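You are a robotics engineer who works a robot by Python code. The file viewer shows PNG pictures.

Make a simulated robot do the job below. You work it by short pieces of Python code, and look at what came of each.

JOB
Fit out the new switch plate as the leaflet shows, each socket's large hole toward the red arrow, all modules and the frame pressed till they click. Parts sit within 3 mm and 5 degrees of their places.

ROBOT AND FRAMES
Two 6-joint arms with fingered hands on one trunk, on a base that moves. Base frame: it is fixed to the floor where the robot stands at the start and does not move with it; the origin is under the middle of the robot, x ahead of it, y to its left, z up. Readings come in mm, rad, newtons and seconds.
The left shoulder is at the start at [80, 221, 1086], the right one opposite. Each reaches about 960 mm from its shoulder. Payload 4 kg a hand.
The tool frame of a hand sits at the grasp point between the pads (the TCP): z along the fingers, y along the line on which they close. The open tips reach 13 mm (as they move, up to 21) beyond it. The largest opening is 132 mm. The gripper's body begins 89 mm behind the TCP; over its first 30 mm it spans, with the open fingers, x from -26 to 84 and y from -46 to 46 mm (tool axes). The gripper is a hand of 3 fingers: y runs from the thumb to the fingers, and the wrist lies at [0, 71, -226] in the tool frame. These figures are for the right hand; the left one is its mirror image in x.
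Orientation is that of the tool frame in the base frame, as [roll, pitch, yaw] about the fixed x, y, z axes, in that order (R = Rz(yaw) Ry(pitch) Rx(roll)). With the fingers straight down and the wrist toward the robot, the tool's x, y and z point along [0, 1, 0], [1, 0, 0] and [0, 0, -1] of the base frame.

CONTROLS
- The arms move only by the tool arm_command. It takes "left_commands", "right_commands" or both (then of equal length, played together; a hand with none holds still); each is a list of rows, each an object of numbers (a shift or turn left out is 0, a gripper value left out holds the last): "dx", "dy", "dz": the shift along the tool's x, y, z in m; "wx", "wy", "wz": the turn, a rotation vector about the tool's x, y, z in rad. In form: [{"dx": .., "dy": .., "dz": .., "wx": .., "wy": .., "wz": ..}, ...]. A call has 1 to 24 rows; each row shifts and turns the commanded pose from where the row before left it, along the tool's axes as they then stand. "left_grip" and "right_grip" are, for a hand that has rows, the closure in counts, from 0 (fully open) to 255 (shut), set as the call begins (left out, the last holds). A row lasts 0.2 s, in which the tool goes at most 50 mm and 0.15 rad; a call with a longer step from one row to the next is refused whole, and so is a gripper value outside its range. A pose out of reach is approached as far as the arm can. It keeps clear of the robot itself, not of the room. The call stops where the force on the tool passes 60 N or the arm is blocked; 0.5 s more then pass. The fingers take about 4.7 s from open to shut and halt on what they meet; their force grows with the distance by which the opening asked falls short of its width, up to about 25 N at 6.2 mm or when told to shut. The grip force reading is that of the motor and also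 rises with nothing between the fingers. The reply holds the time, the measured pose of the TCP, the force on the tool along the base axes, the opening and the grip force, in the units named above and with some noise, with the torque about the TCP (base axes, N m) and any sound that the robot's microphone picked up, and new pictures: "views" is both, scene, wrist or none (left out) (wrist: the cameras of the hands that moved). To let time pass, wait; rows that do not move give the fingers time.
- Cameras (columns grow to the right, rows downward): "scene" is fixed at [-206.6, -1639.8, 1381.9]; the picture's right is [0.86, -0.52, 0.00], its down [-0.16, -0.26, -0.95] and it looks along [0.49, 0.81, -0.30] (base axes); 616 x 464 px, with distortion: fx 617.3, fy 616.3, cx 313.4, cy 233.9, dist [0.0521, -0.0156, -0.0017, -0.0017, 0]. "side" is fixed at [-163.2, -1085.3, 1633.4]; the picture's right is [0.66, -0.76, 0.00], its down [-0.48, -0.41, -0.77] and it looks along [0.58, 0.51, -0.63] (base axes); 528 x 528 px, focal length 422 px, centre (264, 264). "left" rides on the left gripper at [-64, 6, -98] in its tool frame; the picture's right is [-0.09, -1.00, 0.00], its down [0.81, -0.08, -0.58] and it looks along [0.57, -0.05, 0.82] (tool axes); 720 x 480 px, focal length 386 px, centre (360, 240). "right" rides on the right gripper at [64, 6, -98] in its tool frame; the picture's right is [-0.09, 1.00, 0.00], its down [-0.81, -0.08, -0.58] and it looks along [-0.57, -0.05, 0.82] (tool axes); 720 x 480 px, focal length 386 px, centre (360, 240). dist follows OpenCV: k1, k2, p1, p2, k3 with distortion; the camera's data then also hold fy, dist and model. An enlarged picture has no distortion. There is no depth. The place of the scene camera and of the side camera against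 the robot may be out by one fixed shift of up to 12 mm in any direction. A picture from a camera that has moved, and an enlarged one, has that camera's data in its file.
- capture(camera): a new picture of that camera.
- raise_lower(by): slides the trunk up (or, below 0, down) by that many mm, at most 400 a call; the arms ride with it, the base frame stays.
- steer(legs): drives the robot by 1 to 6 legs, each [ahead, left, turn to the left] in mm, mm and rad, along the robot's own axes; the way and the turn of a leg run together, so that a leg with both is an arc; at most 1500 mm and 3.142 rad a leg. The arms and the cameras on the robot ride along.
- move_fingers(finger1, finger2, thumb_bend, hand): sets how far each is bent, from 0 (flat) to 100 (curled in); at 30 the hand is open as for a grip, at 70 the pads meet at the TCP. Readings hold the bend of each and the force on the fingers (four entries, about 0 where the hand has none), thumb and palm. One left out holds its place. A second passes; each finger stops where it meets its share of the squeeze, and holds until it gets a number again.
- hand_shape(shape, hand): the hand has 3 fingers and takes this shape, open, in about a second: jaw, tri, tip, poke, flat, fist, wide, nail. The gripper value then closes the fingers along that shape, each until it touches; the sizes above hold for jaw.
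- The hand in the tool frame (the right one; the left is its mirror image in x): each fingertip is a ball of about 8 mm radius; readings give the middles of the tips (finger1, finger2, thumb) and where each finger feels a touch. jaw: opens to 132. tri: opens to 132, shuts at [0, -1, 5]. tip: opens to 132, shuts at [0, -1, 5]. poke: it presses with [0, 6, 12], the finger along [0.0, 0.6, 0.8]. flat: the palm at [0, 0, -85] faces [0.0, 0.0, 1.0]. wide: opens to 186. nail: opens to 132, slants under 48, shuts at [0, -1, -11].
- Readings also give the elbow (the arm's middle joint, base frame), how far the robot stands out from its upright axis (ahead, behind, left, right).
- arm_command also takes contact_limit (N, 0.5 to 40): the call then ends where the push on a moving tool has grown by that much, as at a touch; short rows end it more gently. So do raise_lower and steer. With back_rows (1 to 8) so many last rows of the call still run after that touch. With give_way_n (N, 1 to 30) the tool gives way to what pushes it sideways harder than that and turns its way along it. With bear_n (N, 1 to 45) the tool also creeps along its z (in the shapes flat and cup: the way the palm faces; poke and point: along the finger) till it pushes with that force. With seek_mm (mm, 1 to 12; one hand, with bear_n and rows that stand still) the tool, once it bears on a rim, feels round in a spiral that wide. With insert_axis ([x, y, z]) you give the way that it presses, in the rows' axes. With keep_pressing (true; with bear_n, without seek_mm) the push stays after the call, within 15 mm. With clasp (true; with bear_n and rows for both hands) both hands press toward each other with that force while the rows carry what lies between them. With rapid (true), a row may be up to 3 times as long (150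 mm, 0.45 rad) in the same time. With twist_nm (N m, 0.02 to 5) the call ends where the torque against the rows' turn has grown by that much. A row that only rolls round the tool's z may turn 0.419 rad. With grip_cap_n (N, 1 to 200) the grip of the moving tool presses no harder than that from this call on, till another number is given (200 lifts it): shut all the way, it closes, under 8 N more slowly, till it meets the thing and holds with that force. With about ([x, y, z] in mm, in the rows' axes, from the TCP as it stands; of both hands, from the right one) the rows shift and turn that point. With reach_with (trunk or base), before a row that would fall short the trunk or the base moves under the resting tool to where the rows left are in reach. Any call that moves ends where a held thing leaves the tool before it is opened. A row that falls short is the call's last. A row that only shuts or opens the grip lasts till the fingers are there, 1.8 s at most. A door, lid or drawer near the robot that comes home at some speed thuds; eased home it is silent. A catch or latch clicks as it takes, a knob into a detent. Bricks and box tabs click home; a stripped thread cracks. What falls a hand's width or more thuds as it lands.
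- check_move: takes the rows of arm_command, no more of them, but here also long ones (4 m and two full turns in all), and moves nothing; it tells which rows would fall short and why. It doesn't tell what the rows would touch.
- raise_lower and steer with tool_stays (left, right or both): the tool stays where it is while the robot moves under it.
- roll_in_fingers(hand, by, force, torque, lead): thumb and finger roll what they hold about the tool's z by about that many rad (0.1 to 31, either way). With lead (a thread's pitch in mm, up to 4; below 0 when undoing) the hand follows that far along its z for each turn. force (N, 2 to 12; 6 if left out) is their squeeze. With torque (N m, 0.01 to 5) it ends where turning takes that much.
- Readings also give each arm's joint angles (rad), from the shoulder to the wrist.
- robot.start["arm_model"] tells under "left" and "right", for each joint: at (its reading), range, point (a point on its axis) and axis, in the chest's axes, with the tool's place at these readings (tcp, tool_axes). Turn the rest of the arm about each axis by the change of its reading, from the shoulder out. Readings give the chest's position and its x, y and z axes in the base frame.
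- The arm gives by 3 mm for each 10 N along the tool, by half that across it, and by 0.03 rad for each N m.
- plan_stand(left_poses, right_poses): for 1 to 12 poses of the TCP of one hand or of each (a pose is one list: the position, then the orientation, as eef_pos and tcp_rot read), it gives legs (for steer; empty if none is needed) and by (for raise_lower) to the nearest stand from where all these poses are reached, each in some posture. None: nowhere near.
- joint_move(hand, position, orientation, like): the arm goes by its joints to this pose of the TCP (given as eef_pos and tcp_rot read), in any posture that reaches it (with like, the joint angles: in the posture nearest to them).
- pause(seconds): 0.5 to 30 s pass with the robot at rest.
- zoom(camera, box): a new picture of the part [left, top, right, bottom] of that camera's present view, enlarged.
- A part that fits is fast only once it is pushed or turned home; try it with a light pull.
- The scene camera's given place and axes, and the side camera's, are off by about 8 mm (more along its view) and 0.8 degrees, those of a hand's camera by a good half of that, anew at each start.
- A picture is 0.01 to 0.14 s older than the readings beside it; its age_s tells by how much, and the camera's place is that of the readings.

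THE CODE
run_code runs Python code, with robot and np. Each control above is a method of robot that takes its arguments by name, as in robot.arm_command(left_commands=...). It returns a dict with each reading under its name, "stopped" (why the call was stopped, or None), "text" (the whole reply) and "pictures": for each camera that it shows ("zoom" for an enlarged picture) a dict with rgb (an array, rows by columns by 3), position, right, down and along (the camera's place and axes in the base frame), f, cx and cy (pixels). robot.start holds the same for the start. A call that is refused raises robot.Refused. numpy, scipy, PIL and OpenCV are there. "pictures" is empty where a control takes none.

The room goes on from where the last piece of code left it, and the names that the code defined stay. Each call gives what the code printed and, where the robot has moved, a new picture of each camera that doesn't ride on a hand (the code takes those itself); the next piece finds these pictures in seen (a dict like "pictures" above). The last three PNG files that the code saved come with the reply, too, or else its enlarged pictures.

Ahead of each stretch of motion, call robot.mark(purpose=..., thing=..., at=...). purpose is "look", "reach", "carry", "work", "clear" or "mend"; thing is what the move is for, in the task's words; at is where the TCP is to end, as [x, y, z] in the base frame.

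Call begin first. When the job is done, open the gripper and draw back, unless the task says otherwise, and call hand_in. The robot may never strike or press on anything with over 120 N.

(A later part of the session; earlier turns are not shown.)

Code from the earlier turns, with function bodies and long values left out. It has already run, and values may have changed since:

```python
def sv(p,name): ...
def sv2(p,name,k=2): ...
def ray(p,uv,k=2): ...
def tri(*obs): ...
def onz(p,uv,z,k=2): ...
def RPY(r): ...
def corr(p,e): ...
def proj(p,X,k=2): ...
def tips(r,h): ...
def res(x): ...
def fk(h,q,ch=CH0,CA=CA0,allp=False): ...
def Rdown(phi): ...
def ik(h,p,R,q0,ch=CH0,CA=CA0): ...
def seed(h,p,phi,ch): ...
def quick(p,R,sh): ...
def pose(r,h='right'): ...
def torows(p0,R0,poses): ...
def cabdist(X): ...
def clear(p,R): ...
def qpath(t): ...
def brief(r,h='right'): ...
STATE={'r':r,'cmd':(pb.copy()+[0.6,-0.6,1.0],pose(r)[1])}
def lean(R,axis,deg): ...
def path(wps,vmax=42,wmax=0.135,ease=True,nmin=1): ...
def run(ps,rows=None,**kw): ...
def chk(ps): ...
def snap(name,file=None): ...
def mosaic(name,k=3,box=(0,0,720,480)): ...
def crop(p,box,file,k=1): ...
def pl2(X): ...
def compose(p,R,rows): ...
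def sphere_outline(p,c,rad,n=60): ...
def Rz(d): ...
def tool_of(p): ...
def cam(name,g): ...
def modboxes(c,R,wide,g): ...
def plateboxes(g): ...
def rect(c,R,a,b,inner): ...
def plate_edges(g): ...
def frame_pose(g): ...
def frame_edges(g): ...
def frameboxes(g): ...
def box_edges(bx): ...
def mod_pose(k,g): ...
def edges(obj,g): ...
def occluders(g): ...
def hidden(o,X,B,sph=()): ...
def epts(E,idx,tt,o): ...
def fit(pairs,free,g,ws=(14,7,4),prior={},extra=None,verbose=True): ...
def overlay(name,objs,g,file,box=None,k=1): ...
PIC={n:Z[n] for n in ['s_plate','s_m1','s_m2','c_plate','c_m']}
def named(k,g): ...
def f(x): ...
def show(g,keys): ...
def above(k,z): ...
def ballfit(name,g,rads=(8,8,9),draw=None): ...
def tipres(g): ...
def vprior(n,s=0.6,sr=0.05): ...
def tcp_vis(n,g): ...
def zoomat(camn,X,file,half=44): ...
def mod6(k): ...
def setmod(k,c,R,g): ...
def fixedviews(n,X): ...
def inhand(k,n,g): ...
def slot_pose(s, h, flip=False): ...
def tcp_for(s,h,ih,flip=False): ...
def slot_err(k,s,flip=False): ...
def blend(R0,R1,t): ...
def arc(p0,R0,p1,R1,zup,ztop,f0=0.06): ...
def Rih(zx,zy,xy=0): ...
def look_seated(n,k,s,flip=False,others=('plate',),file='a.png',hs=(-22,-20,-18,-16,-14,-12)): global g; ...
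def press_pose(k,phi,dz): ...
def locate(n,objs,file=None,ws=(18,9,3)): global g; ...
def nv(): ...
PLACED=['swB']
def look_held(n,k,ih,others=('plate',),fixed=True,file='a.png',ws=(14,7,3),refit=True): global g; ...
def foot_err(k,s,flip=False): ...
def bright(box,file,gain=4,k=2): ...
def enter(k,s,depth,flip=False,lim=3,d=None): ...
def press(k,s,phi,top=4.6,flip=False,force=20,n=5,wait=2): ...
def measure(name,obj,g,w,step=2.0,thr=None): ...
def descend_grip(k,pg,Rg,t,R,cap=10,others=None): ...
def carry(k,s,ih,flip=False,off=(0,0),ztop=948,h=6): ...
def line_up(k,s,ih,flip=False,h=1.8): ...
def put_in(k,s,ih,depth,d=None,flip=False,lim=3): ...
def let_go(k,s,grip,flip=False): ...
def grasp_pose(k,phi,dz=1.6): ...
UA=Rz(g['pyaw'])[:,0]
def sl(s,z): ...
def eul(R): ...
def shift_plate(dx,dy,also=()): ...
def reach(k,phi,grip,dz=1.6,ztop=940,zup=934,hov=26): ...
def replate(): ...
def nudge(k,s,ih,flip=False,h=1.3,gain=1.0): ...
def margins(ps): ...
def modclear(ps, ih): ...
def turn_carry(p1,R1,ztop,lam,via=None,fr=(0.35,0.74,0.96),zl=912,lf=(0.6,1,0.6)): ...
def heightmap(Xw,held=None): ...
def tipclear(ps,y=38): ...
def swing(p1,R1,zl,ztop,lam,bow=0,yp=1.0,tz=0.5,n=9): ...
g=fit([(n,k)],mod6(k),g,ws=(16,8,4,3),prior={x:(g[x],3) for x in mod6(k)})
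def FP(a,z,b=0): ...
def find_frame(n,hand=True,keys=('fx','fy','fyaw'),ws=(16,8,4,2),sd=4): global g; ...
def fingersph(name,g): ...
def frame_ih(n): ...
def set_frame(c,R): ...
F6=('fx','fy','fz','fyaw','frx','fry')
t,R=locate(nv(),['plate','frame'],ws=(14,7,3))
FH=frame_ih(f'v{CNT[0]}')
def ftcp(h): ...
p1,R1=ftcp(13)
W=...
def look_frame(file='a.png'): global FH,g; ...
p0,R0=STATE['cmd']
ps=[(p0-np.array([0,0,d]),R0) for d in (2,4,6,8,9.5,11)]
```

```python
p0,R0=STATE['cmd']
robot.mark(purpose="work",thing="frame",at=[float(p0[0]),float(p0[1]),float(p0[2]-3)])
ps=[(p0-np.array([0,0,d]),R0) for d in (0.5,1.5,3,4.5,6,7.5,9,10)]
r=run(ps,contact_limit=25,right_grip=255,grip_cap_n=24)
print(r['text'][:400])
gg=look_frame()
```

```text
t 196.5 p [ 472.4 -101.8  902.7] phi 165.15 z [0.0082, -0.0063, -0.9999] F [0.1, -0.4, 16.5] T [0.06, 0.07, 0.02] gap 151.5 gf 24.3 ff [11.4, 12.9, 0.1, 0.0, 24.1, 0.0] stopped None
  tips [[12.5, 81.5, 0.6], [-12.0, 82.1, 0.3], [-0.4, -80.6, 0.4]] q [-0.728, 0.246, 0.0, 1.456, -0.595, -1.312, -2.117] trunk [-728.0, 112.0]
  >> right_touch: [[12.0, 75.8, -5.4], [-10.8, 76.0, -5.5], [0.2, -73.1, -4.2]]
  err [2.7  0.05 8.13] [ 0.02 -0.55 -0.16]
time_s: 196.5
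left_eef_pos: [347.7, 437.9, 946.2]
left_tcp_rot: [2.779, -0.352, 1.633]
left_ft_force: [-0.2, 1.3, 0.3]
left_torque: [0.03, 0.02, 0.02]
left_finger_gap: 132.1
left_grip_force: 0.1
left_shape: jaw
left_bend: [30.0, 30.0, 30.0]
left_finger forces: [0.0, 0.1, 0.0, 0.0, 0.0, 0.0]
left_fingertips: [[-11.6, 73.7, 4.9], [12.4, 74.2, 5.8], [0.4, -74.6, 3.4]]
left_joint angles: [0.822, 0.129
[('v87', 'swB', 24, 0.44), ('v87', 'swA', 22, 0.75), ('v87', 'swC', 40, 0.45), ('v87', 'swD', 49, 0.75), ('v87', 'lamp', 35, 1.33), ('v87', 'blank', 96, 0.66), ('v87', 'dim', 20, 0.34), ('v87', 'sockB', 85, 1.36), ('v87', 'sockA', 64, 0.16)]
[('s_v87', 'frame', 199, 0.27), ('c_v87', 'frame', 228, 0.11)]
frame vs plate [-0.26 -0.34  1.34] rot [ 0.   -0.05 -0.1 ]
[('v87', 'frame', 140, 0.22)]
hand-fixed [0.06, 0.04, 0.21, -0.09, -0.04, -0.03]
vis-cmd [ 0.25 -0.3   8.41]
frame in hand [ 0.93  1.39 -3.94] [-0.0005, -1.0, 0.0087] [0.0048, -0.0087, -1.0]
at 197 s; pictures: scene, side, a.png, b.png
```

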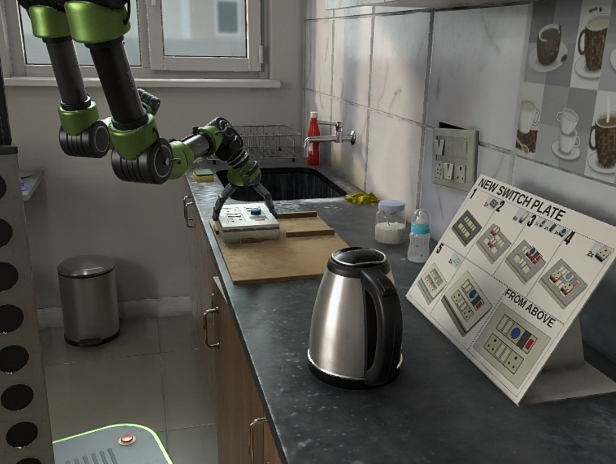

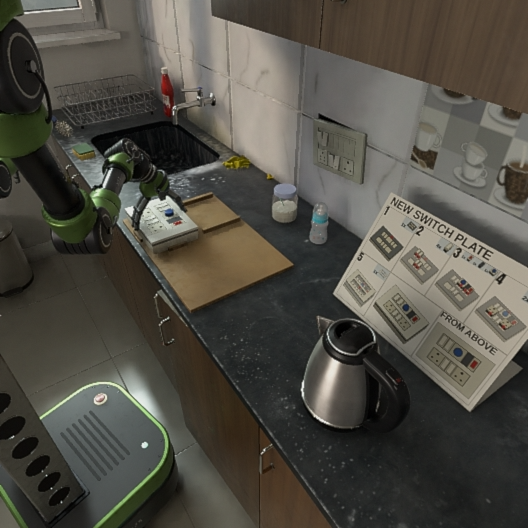

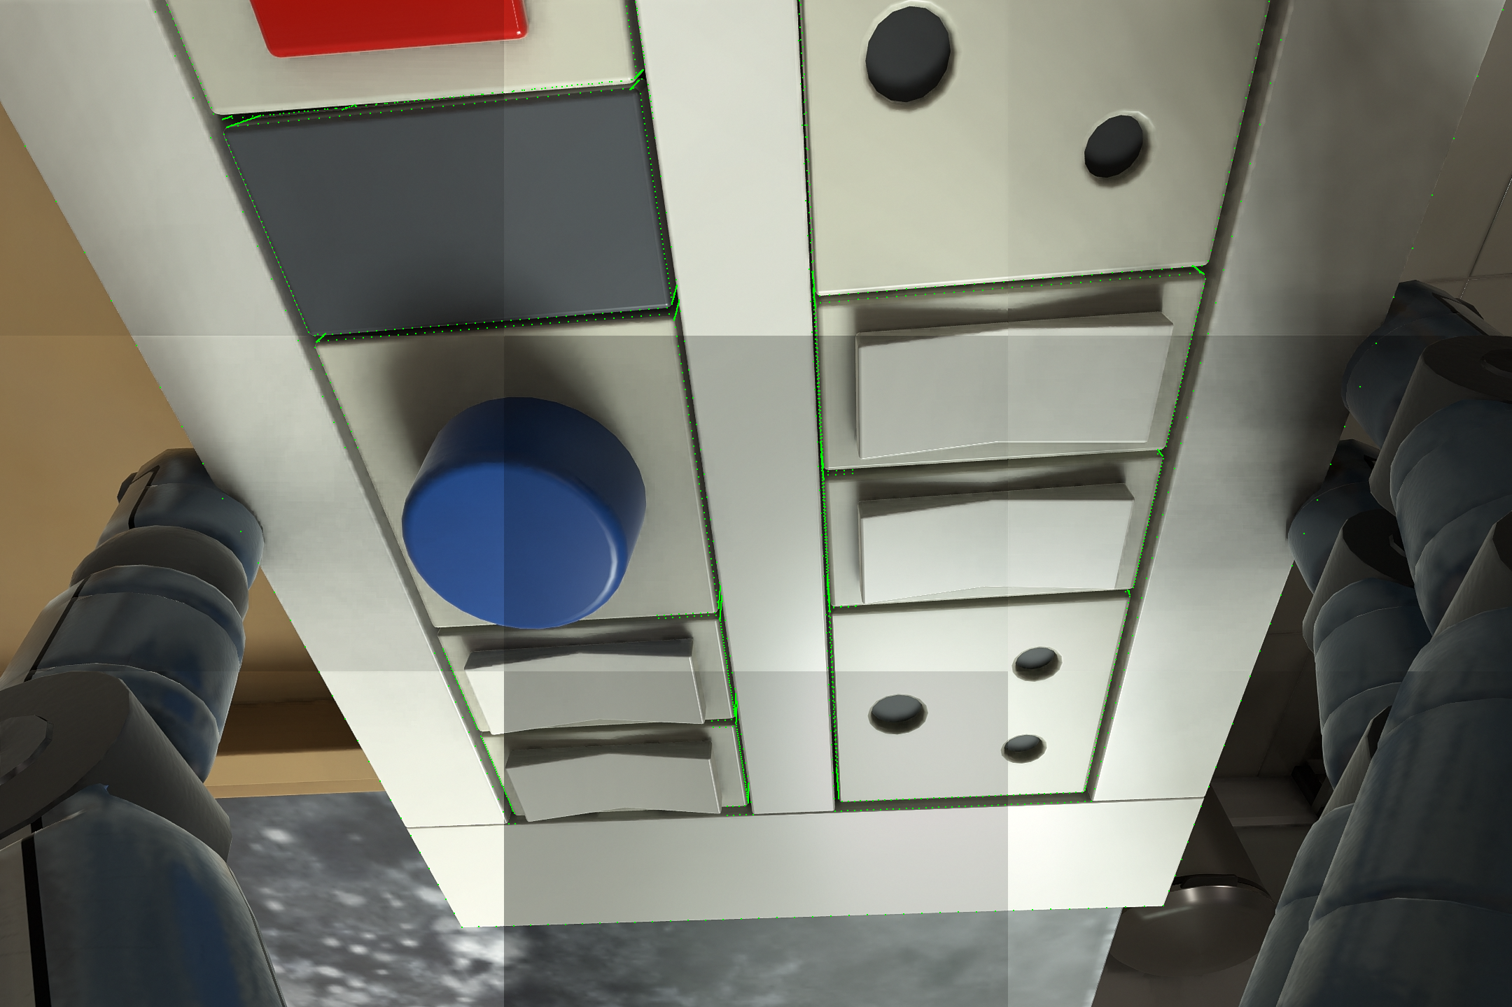

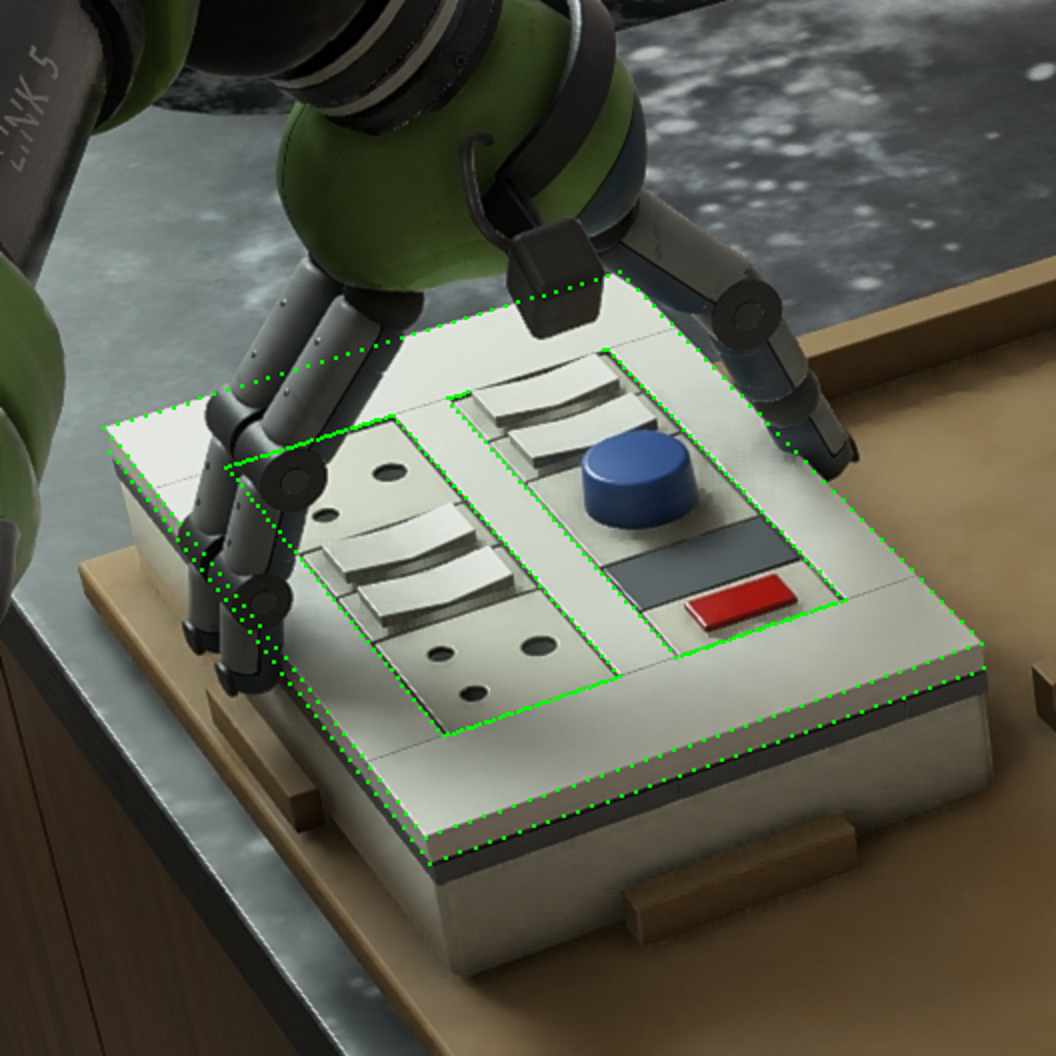

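```python
p0,R0=STATE['cmd']
ps=[(p0-np.array([0,0,d]),R0) for d in (1.5,3,4.5,6,7.5)]
r=run(ps,contact_limit=16)
print([l for l in r['text'].split('\n') if 'heard' in l or 'sound' in l or 'snap' in l])
gg=look_frame()
```

```text
t 197.9 p [ 473.2 -102.1  900.1] phi 165.15 z [0.0097, -0.0046, -0.9999] F [-2.5, -2.4, 28.2] T [0.12, 0.12, -0.01] gap 152.3 gf 23.9 ff [11.4, 12.8, 0.0, 0.1, 23.9, 0.0] stopped None
  tips [[12.0, 82.8, -0.7], [-11.5, 82.5, 0.2], [-0.8, -81.1, 0.0]] q [-0.726, 0.25, 0.0, 1.443, -0.597, -1.302, -2.112] trunk [-728.0, 112.0]
  >> right_touch: [[11.9, 75.5, -5.6], [-11.2, 75.6, -6.3], [0.1, -72.6, -5.3]]
  >> heard: snap
  err [ 3.5  -0.25 13.03] [ 0.11 -0.63 -0.16]
['heard: snap']
[('v88', 'swB', 24, 0.16), ('v88', 'swA', 22, 1.14), ('v88', 'swC', 49, 0.52), ('v88', 'swD', 49, 0.57), ('v88', 'lamp', 35, 1.64), ('v88', 'blank', 95, 0.44), ('v88', 'dim', 20, 0.76), ('v88', 'sockB', 84, 0.16), ('v88', 'sockA', 118, 0.23)]
[('s_v88', 'frame', 163, 0.14), ('c_v88', 'frame', 194, 0.12)]
frame vs plate [0.07 0.34 0.11] rot [ 0.08 -0.1  -0.03]
[('v88', 'frame', 137, 0.19)]
hand-fixed [-0.21, -0.26, 0.35, -0.14, -0.04, 0.1]
vis-cmd [ 1.05  0.07 13.7 ]
frame in hand [ 0.8   1.72 -4.93] [-0.0014, -1.0, 0.0088] [0.0028, -0.0088, -1.0]
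at 198 s; pictures: scene, side, a.png, b.png
```

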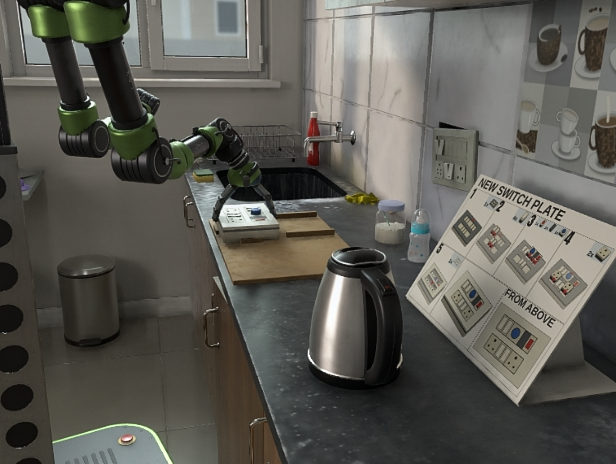

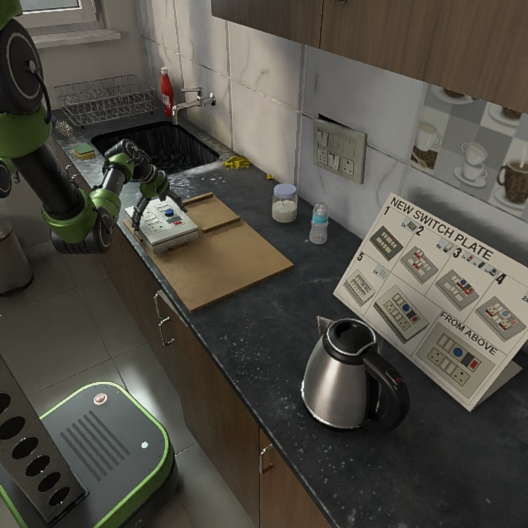

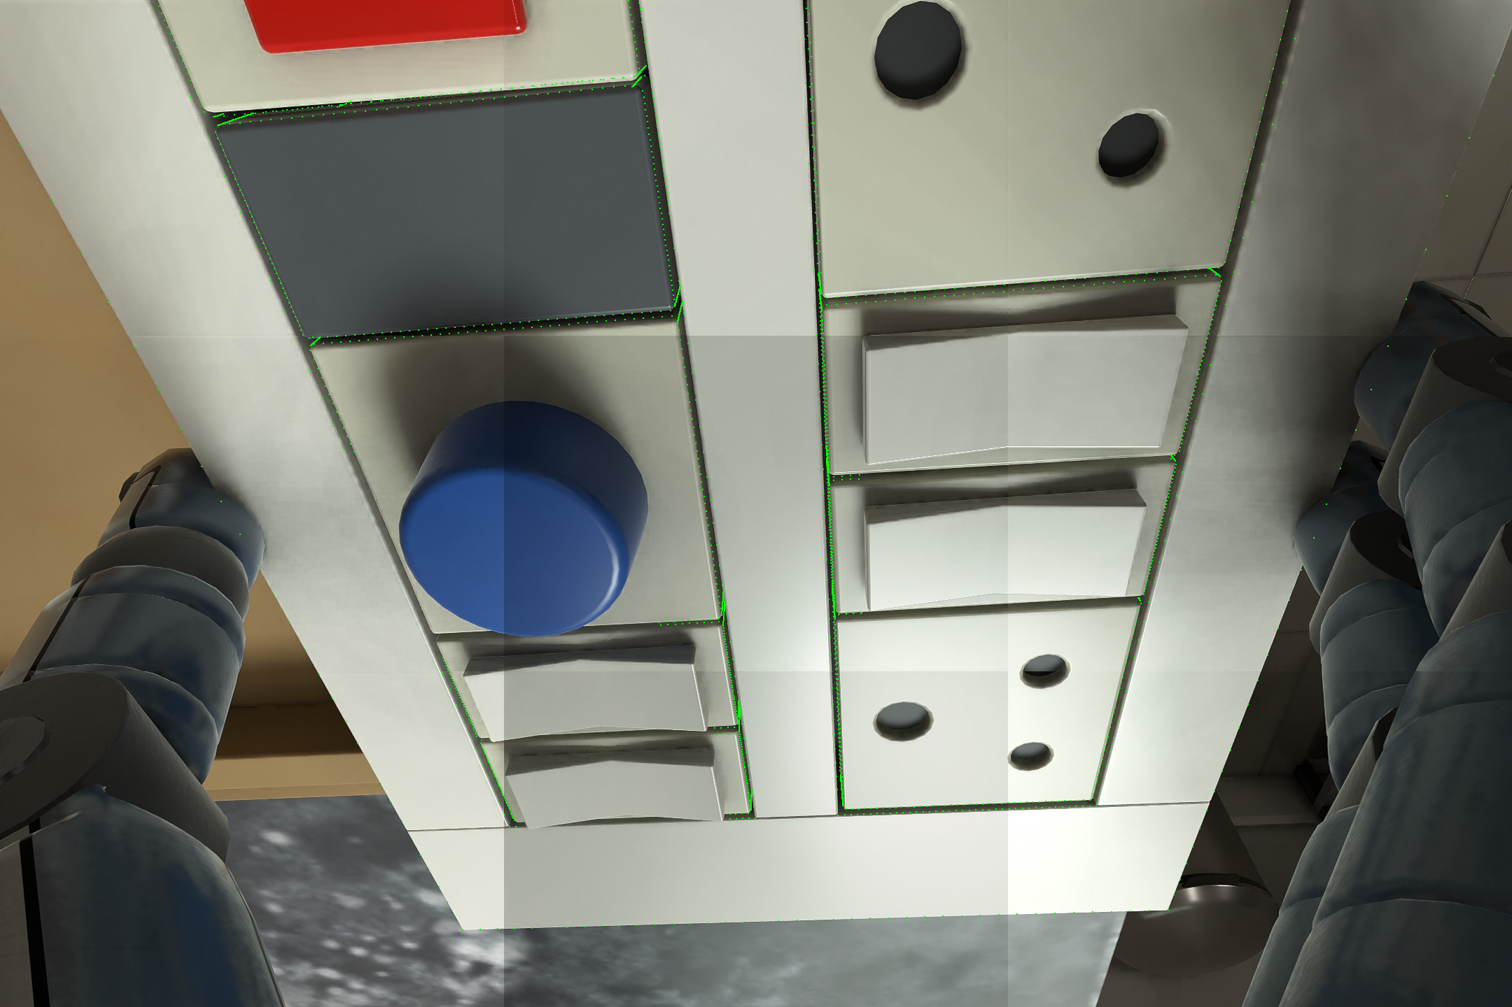

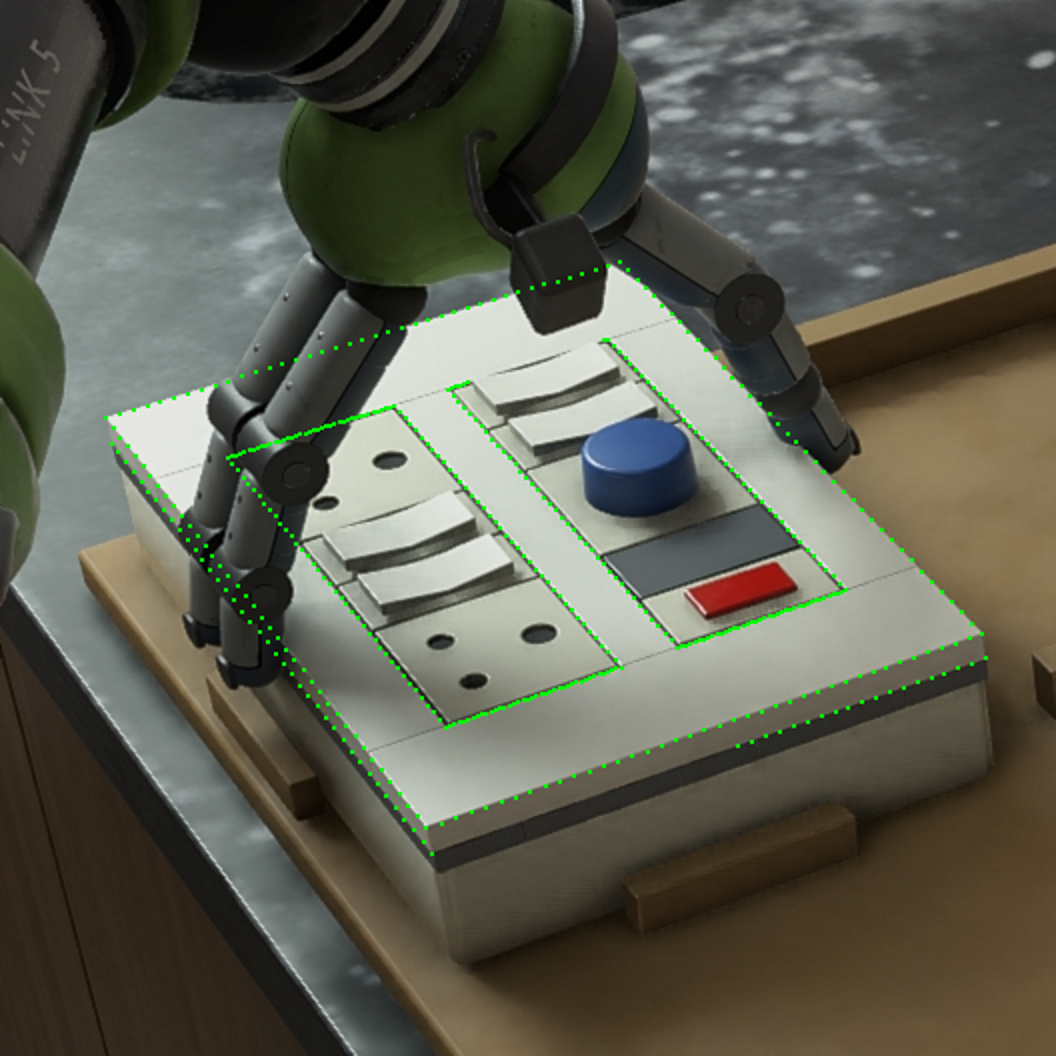

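```python
p0,R0=STATE['cmd']
ps=[(p0+np.array([0,0,d]),R0) for d in (4,9,13,15.5)]
r=run(ps)
gg=look_frame()
```

```text
t 198.9 p [ 470.7 -102.3  902.3] phi 165.09 z [0.0048, -0.0075, -1.0] F [3.1, 1.7, 1.0] T [0.0, -0.03, 0.02] gap 152.0 gf 23.8 ff [10.7, 11.5, 0.0, 0.0, 23.5, 0.1] stopped None
  tips [[11.9, 81.6, 0.1], [-11.3, 81.7, 0.4], [-0.8, -81.1, 0.0]] q [-0.73, 0.241, 0.0, 1.466, -0.597, -1.319, -2.121] trunk [-728.0, 112.0]
  >> right_touch: [[11.7, 76.6, -3.3], [-12.0, 75.9, -4.3], [-0.7, -73.1, -3.1]]
  err [ 1.   -0.45 -0.27] [-0.05 -0.35 -0.21]
[('v89', 'swB', 50, 0.54), ('v89', 'swA', 48, 1.87), ('v89', 'swC', 48, 0.46), ('v89', 'swD', 50, 0.58), ('v89', 'lamp', 40, 1.53), ('v89', 'blank', 120, 0.43), ('v89', 'dim', 63, 1.32), ('v89', 'sockB', 86, 0.29), ('v89', 'sockA', 117, 0.2)]
[('s_v89', 'frame', 200, 0.21), ('c_v89', 'frame', 221, 0.17)]
frame vs plate [-0.19 -0.12  0.38] rot [ 0.03  0.   -0.04]
[('v89', 'frame', 138, 0.19)]
hand-fixed [0.13, 0.13, 0.07, -0.14, -0.0, -0.04]
vis-cmd [ 0.31 -0.17  0.39]
frame in hand [ 0.85  1.36 -3.  ] [-0.002, -1.0, 0.0079] [0.0073, -0.0079, -0.9999]
at 199 s; pictures: scene, side, a.png, b.png
```

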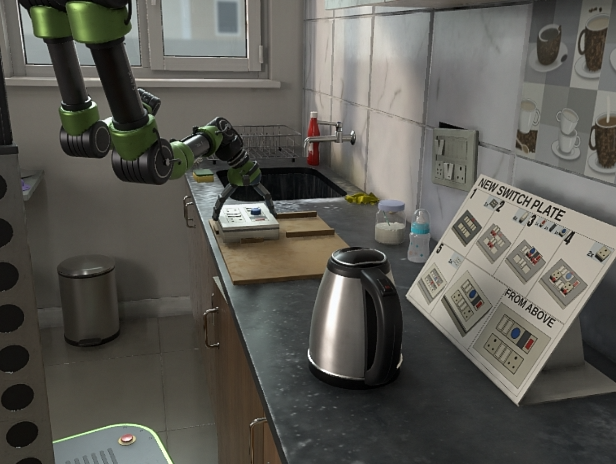

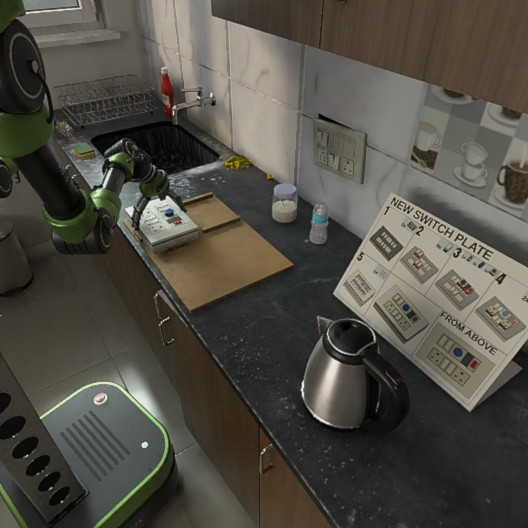

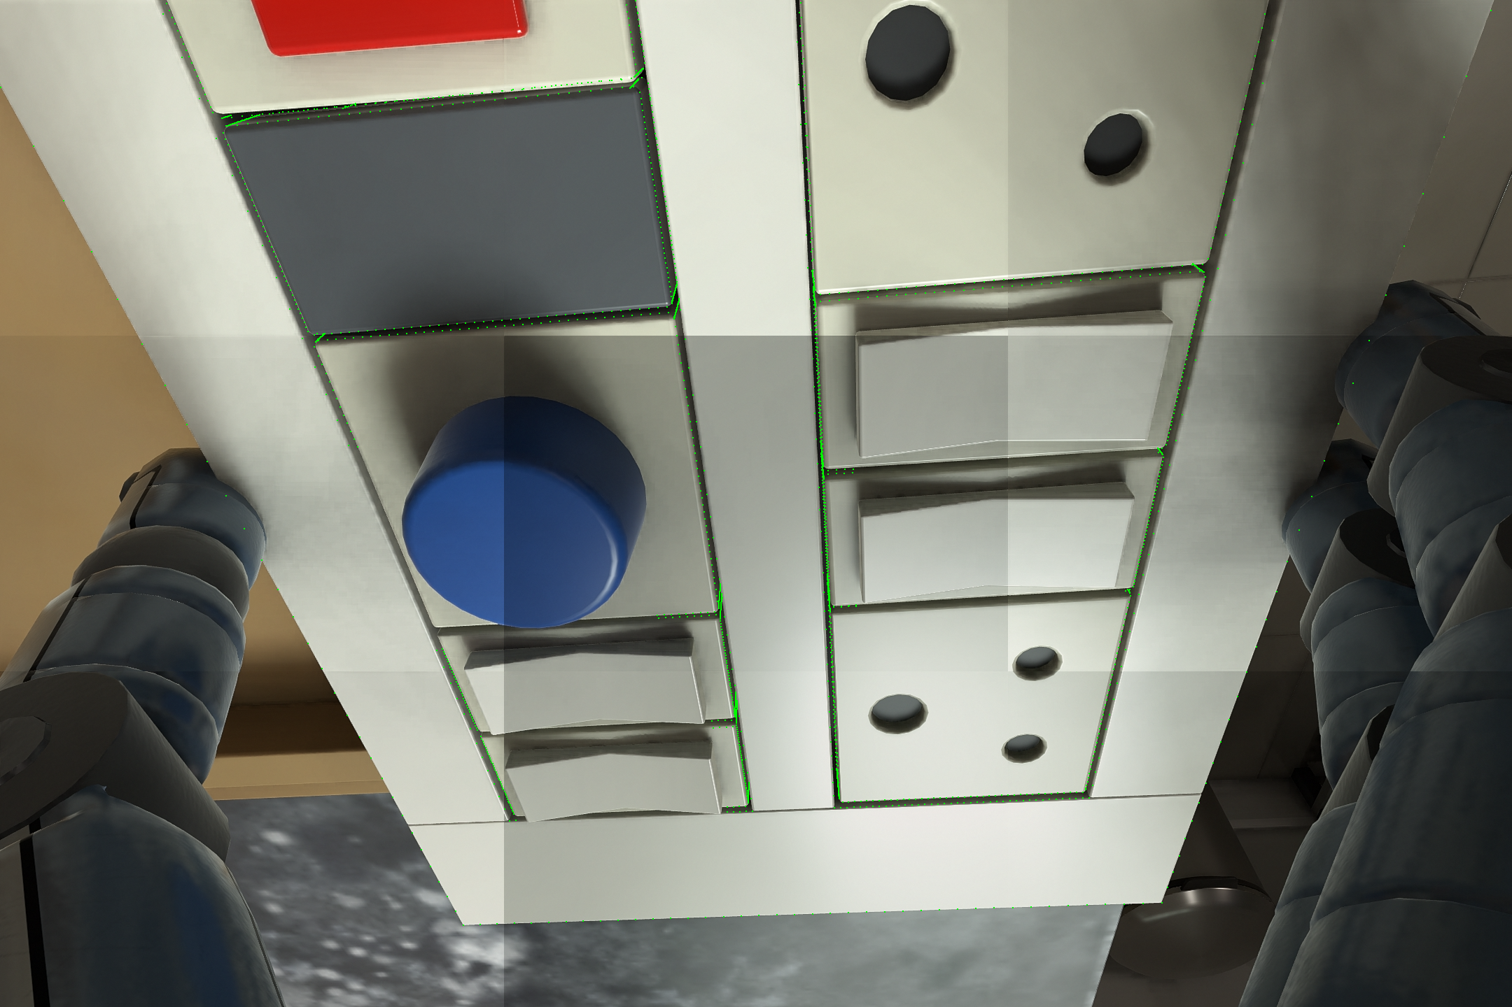

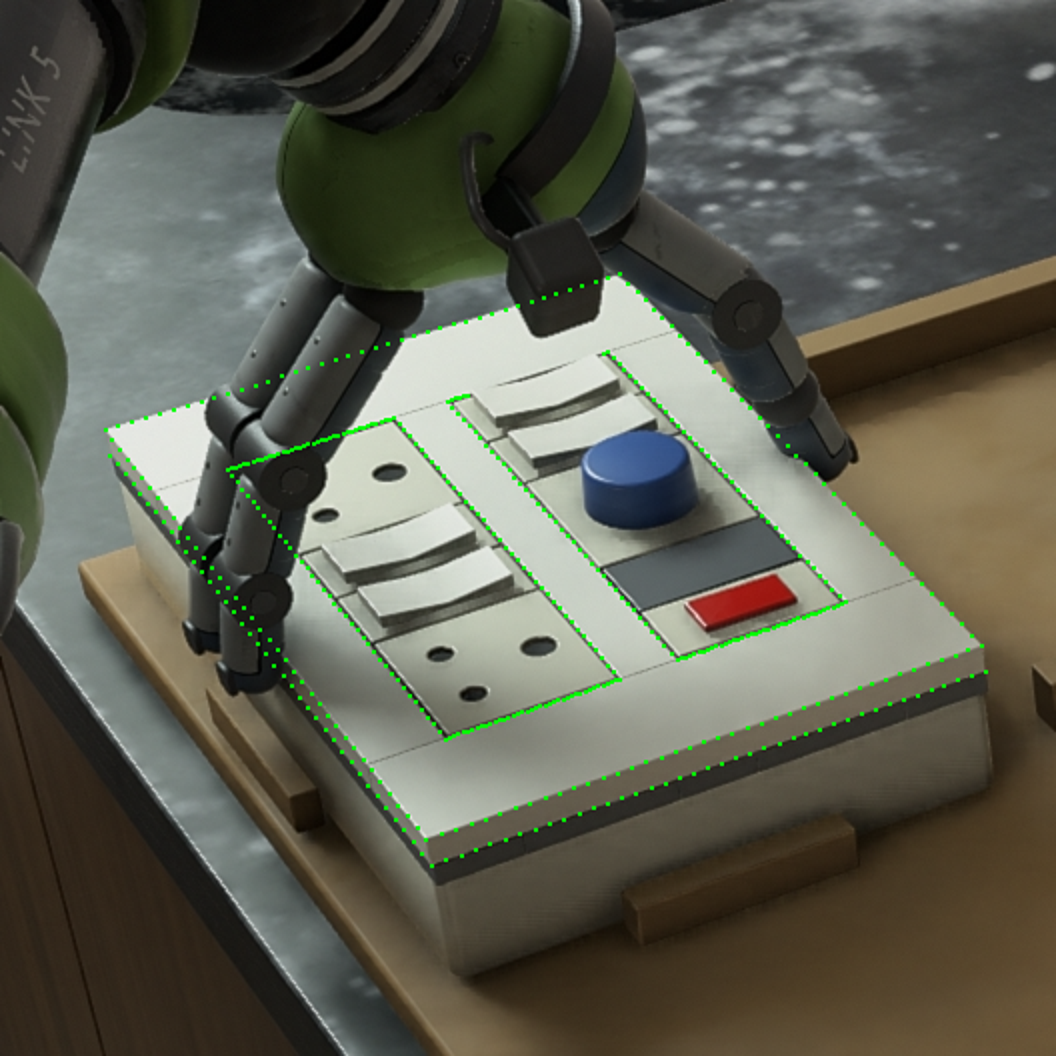

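```python
p0,R0=STATE['cmd']
pend=p0+np.array([-110,0,150])
ps,rows=path([(p0+[0,0,35],R0),(p0+[-15,0,80],R0),(pend,R0)],vmax=35)
print(len(ps)); print(np.array([p for p,R in ps]))
chk(ps)
```

```text
7
[[ 469.7  -101.85  918.94]
 [ 469.23 -101.85  944.24]
 [ 456.19 -101.85  979.88]
 [ 432.89 -101.85 1010.74]
 [ 402.96 -101.85 1033.79]
 [ 377.63 -101.85 1046.35]
 [ 359.7  -101.85 1052.57]]
7 rows: every row is in reach cab 316
at 199 s; pictures: scene, side
```

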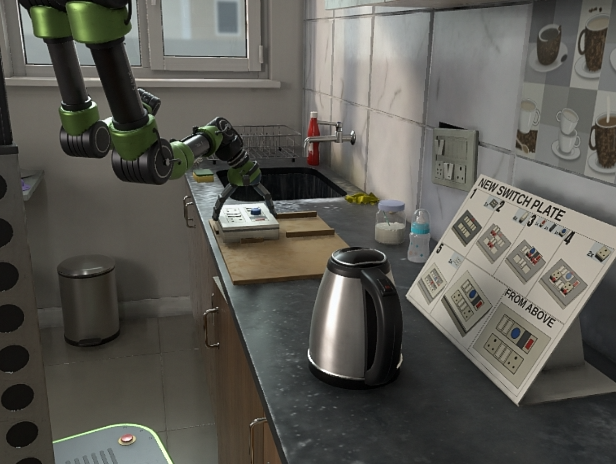

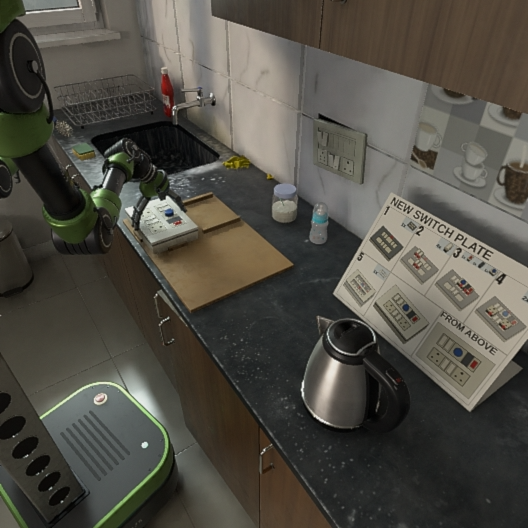

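```python
robot.mark(purpose="clear",thing="frame",at=[float(x) for x in pend])
r=run([STATE['cmd']],right_grip=0)
if r['right_finger_gap']>160 and r['stopped'] is None:
    r=run(ps)
    n=nv(); snap(n)
    fv=find_frame(n,hand=False,keys=F6,ws=(6,3,2))
    from PIL import Image
    z=robot.zoom(camera='side',box=[110,175,220,270]); Image.fromarray(z['pictures']['zoom']['rgb']).resize((1056,912)).save('a.png')
    z=robot.zoom(camera='side',box=[325,185,528,415]); im=Image.fromarray(z['pictures']['zoom']['rgb']); im.resize((im.width*2,im.height*2)).save('b.png')
    z=robot.capture(camera='right'); Image.fromarray(z['pictures']['right']['rgb']).save('c.png')
```

```text
t 200.3 p [ 469.7 -104.4  902. ] phi 165.09 z [0.0043, -0.0094, -0.9999] F [0.0, -0.2, 0.5] T [0.02, 0.01, 0.01] gap 185.1 gf 0.0 ff [0.0, 0.1, 0.1, 0.1, 0.0, 0.0] stopped None
  tips [[12.3, 101.6, -13.0], [-12.3, 102.5, -11.5], [0.0, -102.3, -14.4]] q [-0.73, 0.239, 0.0, 1.464, -0.597, -1.319, -2.121] trunk [-728.0, 112.0]
  >> left_mean force: [0.04, 0.0, 0.13]
  >> right_mean force: [0.97, 0.99, 0.01]
  err [ 0.   -2.55 -0.57] [-0.16 -0.32 -0.21]
t 202.2 p [ 360.  -102.7 1049.9] phi 165.09 z [0.0068, -0.008, -0.9999] F [-0.8, 0.5, -0.5] T [-0.01, -0.02, 0.0] gap 186.1 gf 0.1 ff [0.0, 0.0, 0.0, 0.0, 0.0, 0.0] stopped None
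  tips [[12.4, 102.6, -13.2], [-11.7, 102.3, -13.5], [0.9, -102.4, -14.7]] q [-0.916, 0.152, 0.0, 2.032, -0.667, -1.806, -2.257] trunk [-728.0, 112.0]
  err [ 0.3  -0.85 -2.67] [-0.08 -0.46 -0.21]
Traceback (most recent call last):
  File "code23", line 114, in <genexpr>
    Ms=[m for m in (measure(n,o,g,w) for n,o in pairs) if m]
                    ~~~~~~~^^^^^^^^^
  File "code45", line 5, in measure
    return _measure(name,obj,g,w,1.0 if near else step,thr if thr else (0.7 if near else 2.5))
  File "code25", line 11, in measure
    Hh,Ww=p['rgb'].shape[:2]; ok=((X-o)@p['along']>30)&(u[:,0]>w+3)&(u[:,0]<Ww-w-3)&(u[:,1]>w+3)&(u[:,1]<Hh-w-3)&~hidden(o,X,occluders(g),fingersph(name,g))
                                                                                                                                          ~~~~~~~~~^^^^^^^^
  File "code72", line 3, in fingersph
    p=PIC[name]; p=PIC[p['with']] if 'with' in p else p
                   ~~~^^^^^^^^^^^
KeyError: 'v90'
at 202 s; pictures: scene, side, 1225_zoom.png, 1226_zoom.png
```

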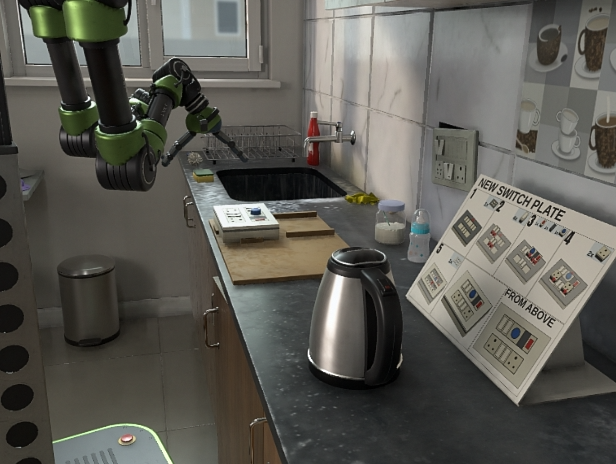

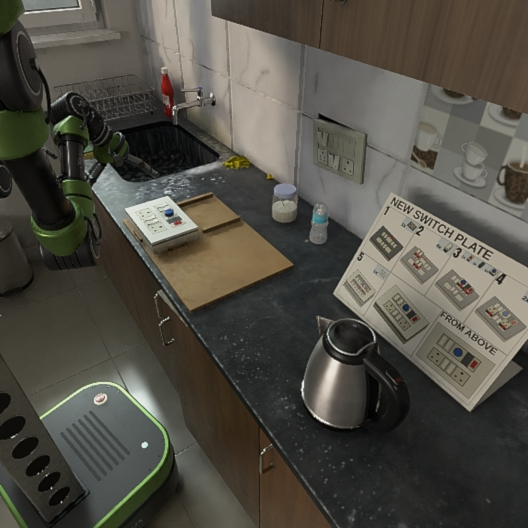

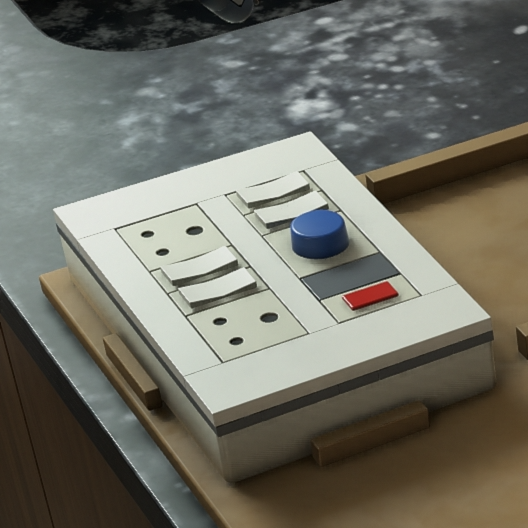

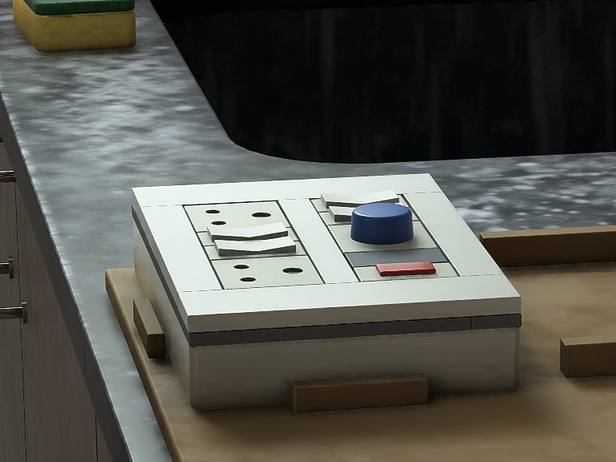

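```python
from PIL import Image
n=nv(); snap(n); PIC[n]=mosaic(n,3)
g.update({x:m for x,(m,s) in vprior(n).items()})
fv=find_frame(n,hand=False,keys=F6,ws=(6,3,2))
z=robot.zoom(camera='side',box=[115,175,210,270]); im=Image.fromarray(z['pictures']['zoom']['rgb']); im.resize((im.width*2,im.height*2),Image.LANCZOS).save('a.png')
z=robot.zoom(camera='side',box=[325,190,528,415]); im=Image.fromarray(z['pictures']['zoom']['rgb']); im.resize((im.width*2,im.height*2),Image.LANCZOS).save('b.png')
z=robot.zoom(camera='scene',box=[205,195,290,255]); im=Image.fromarray(z['pictures']['zoom']['rgb']); im.resize((im.width*2,im.height*2),Image.LANCZOS).save('c.png')
```

```text
[('s_v91', 'frame', 286, 0.21), ('c_v91', 'frame', 286, 0.16)]
frame vs plate [-0.36 -0.23  0.36] rot [ 0.06 -0.06 -0.1 ]
at 202 s; pictures: a.png, b.png, c.png
```

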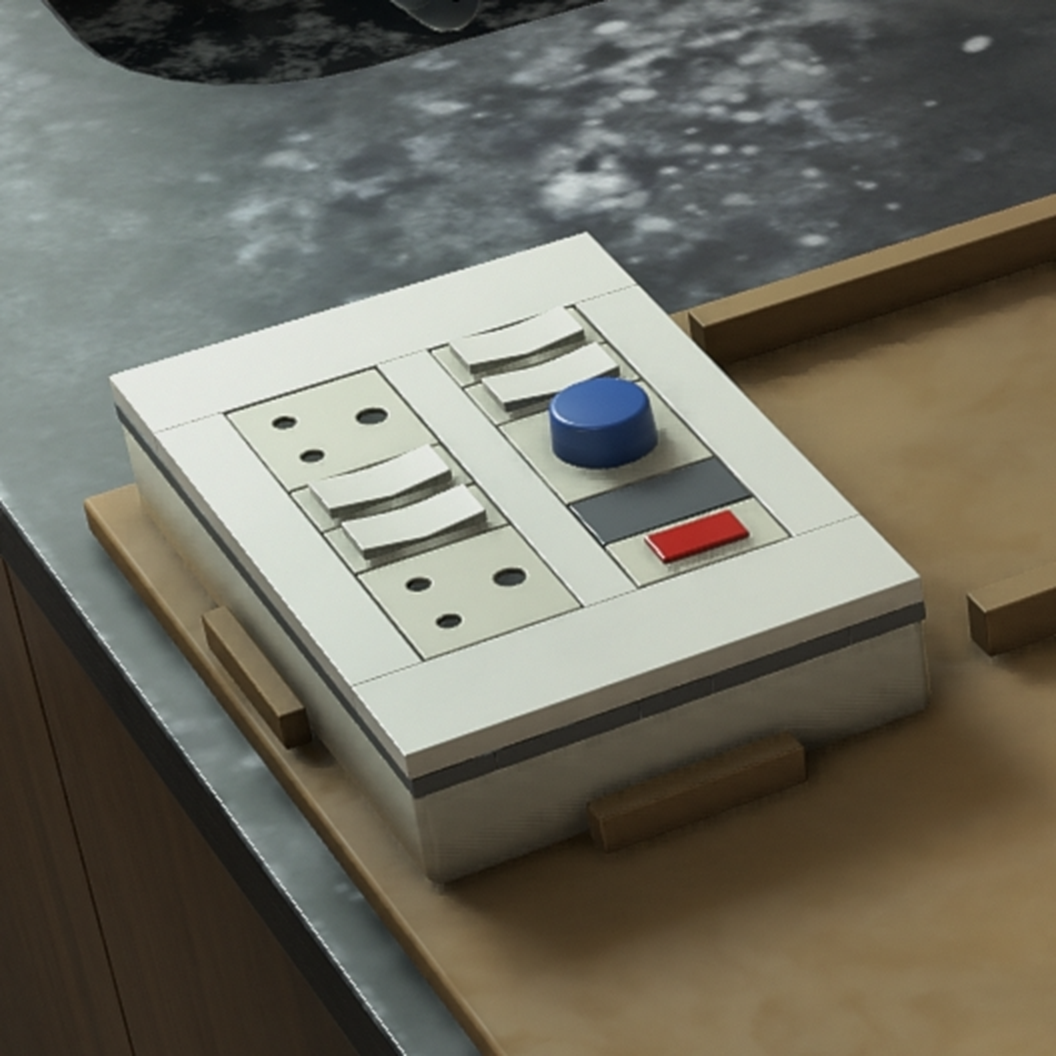

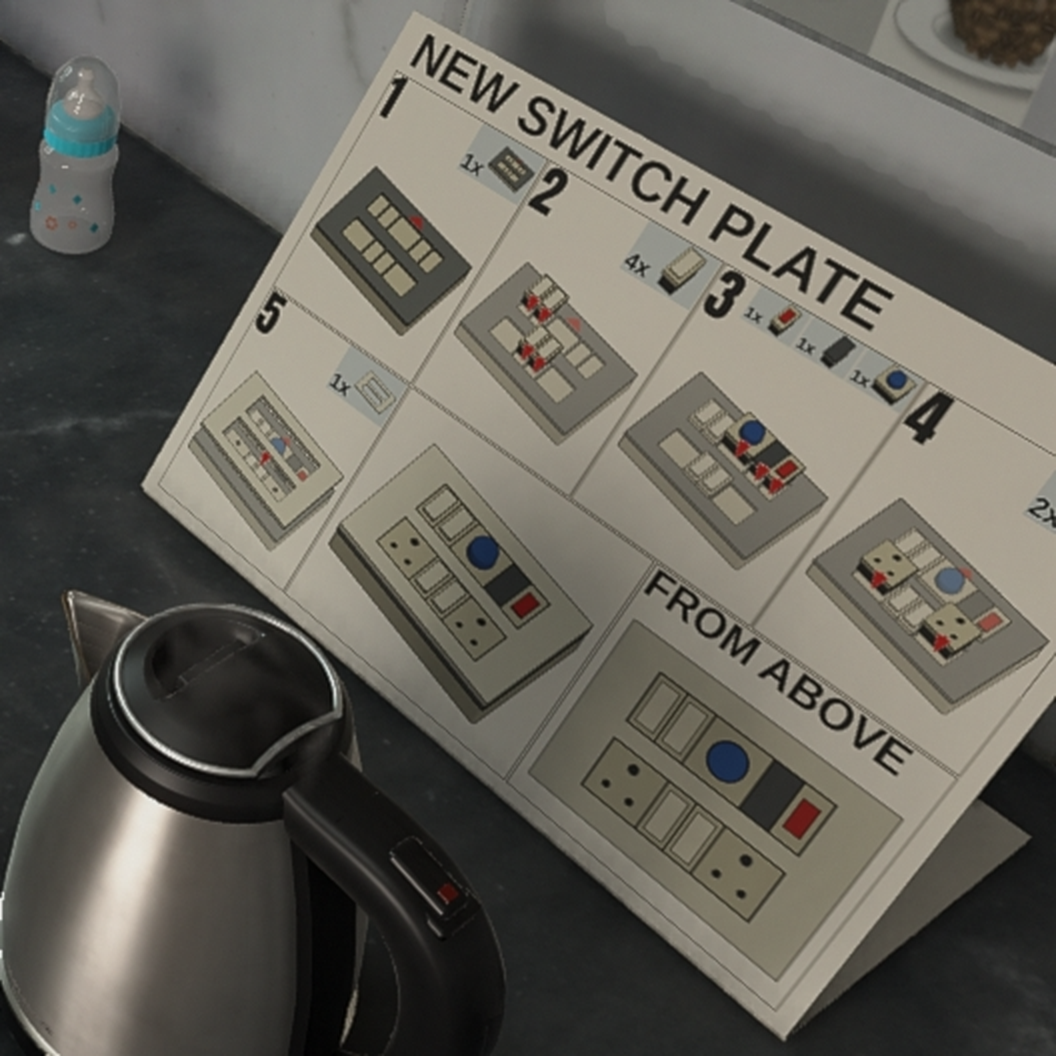

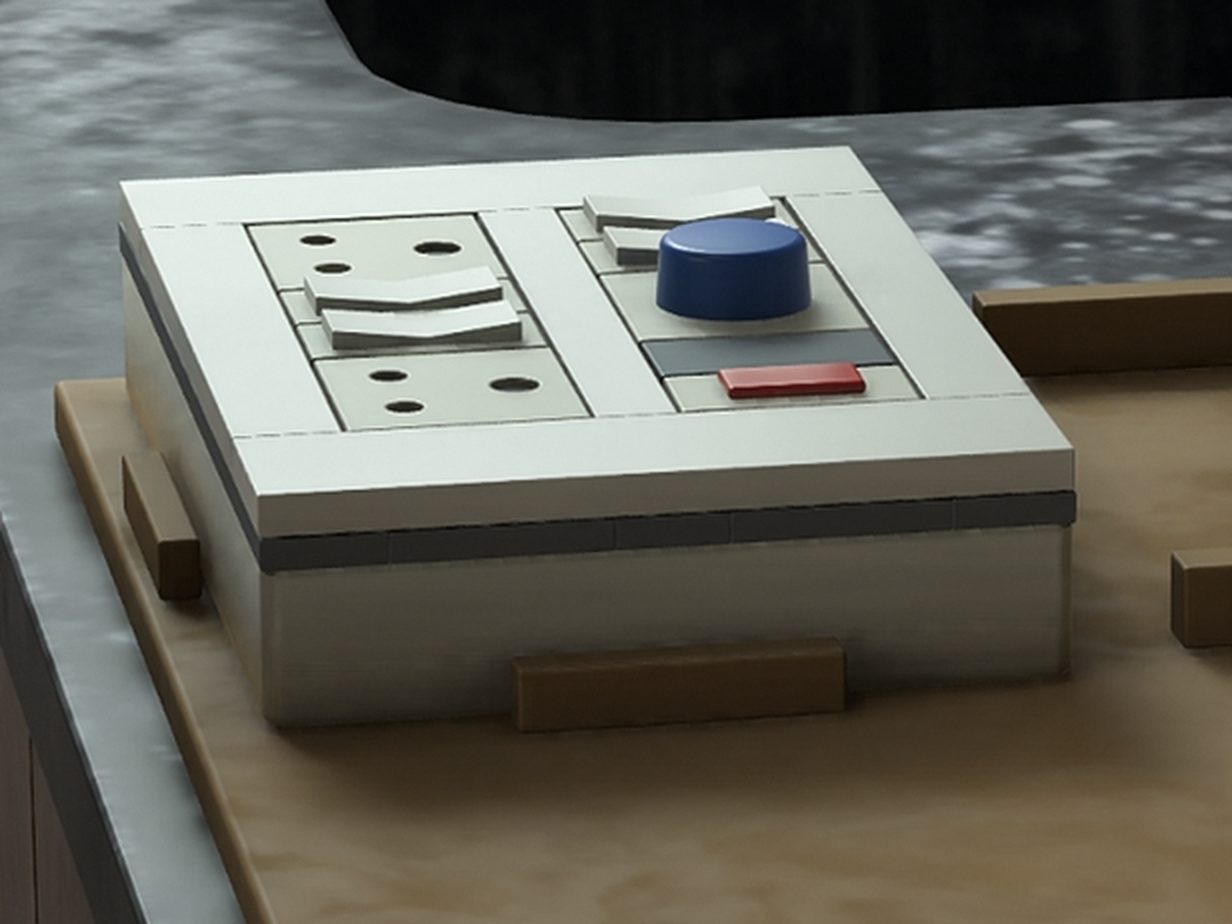

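Request:
hand_in()

```text
Handed in.
```

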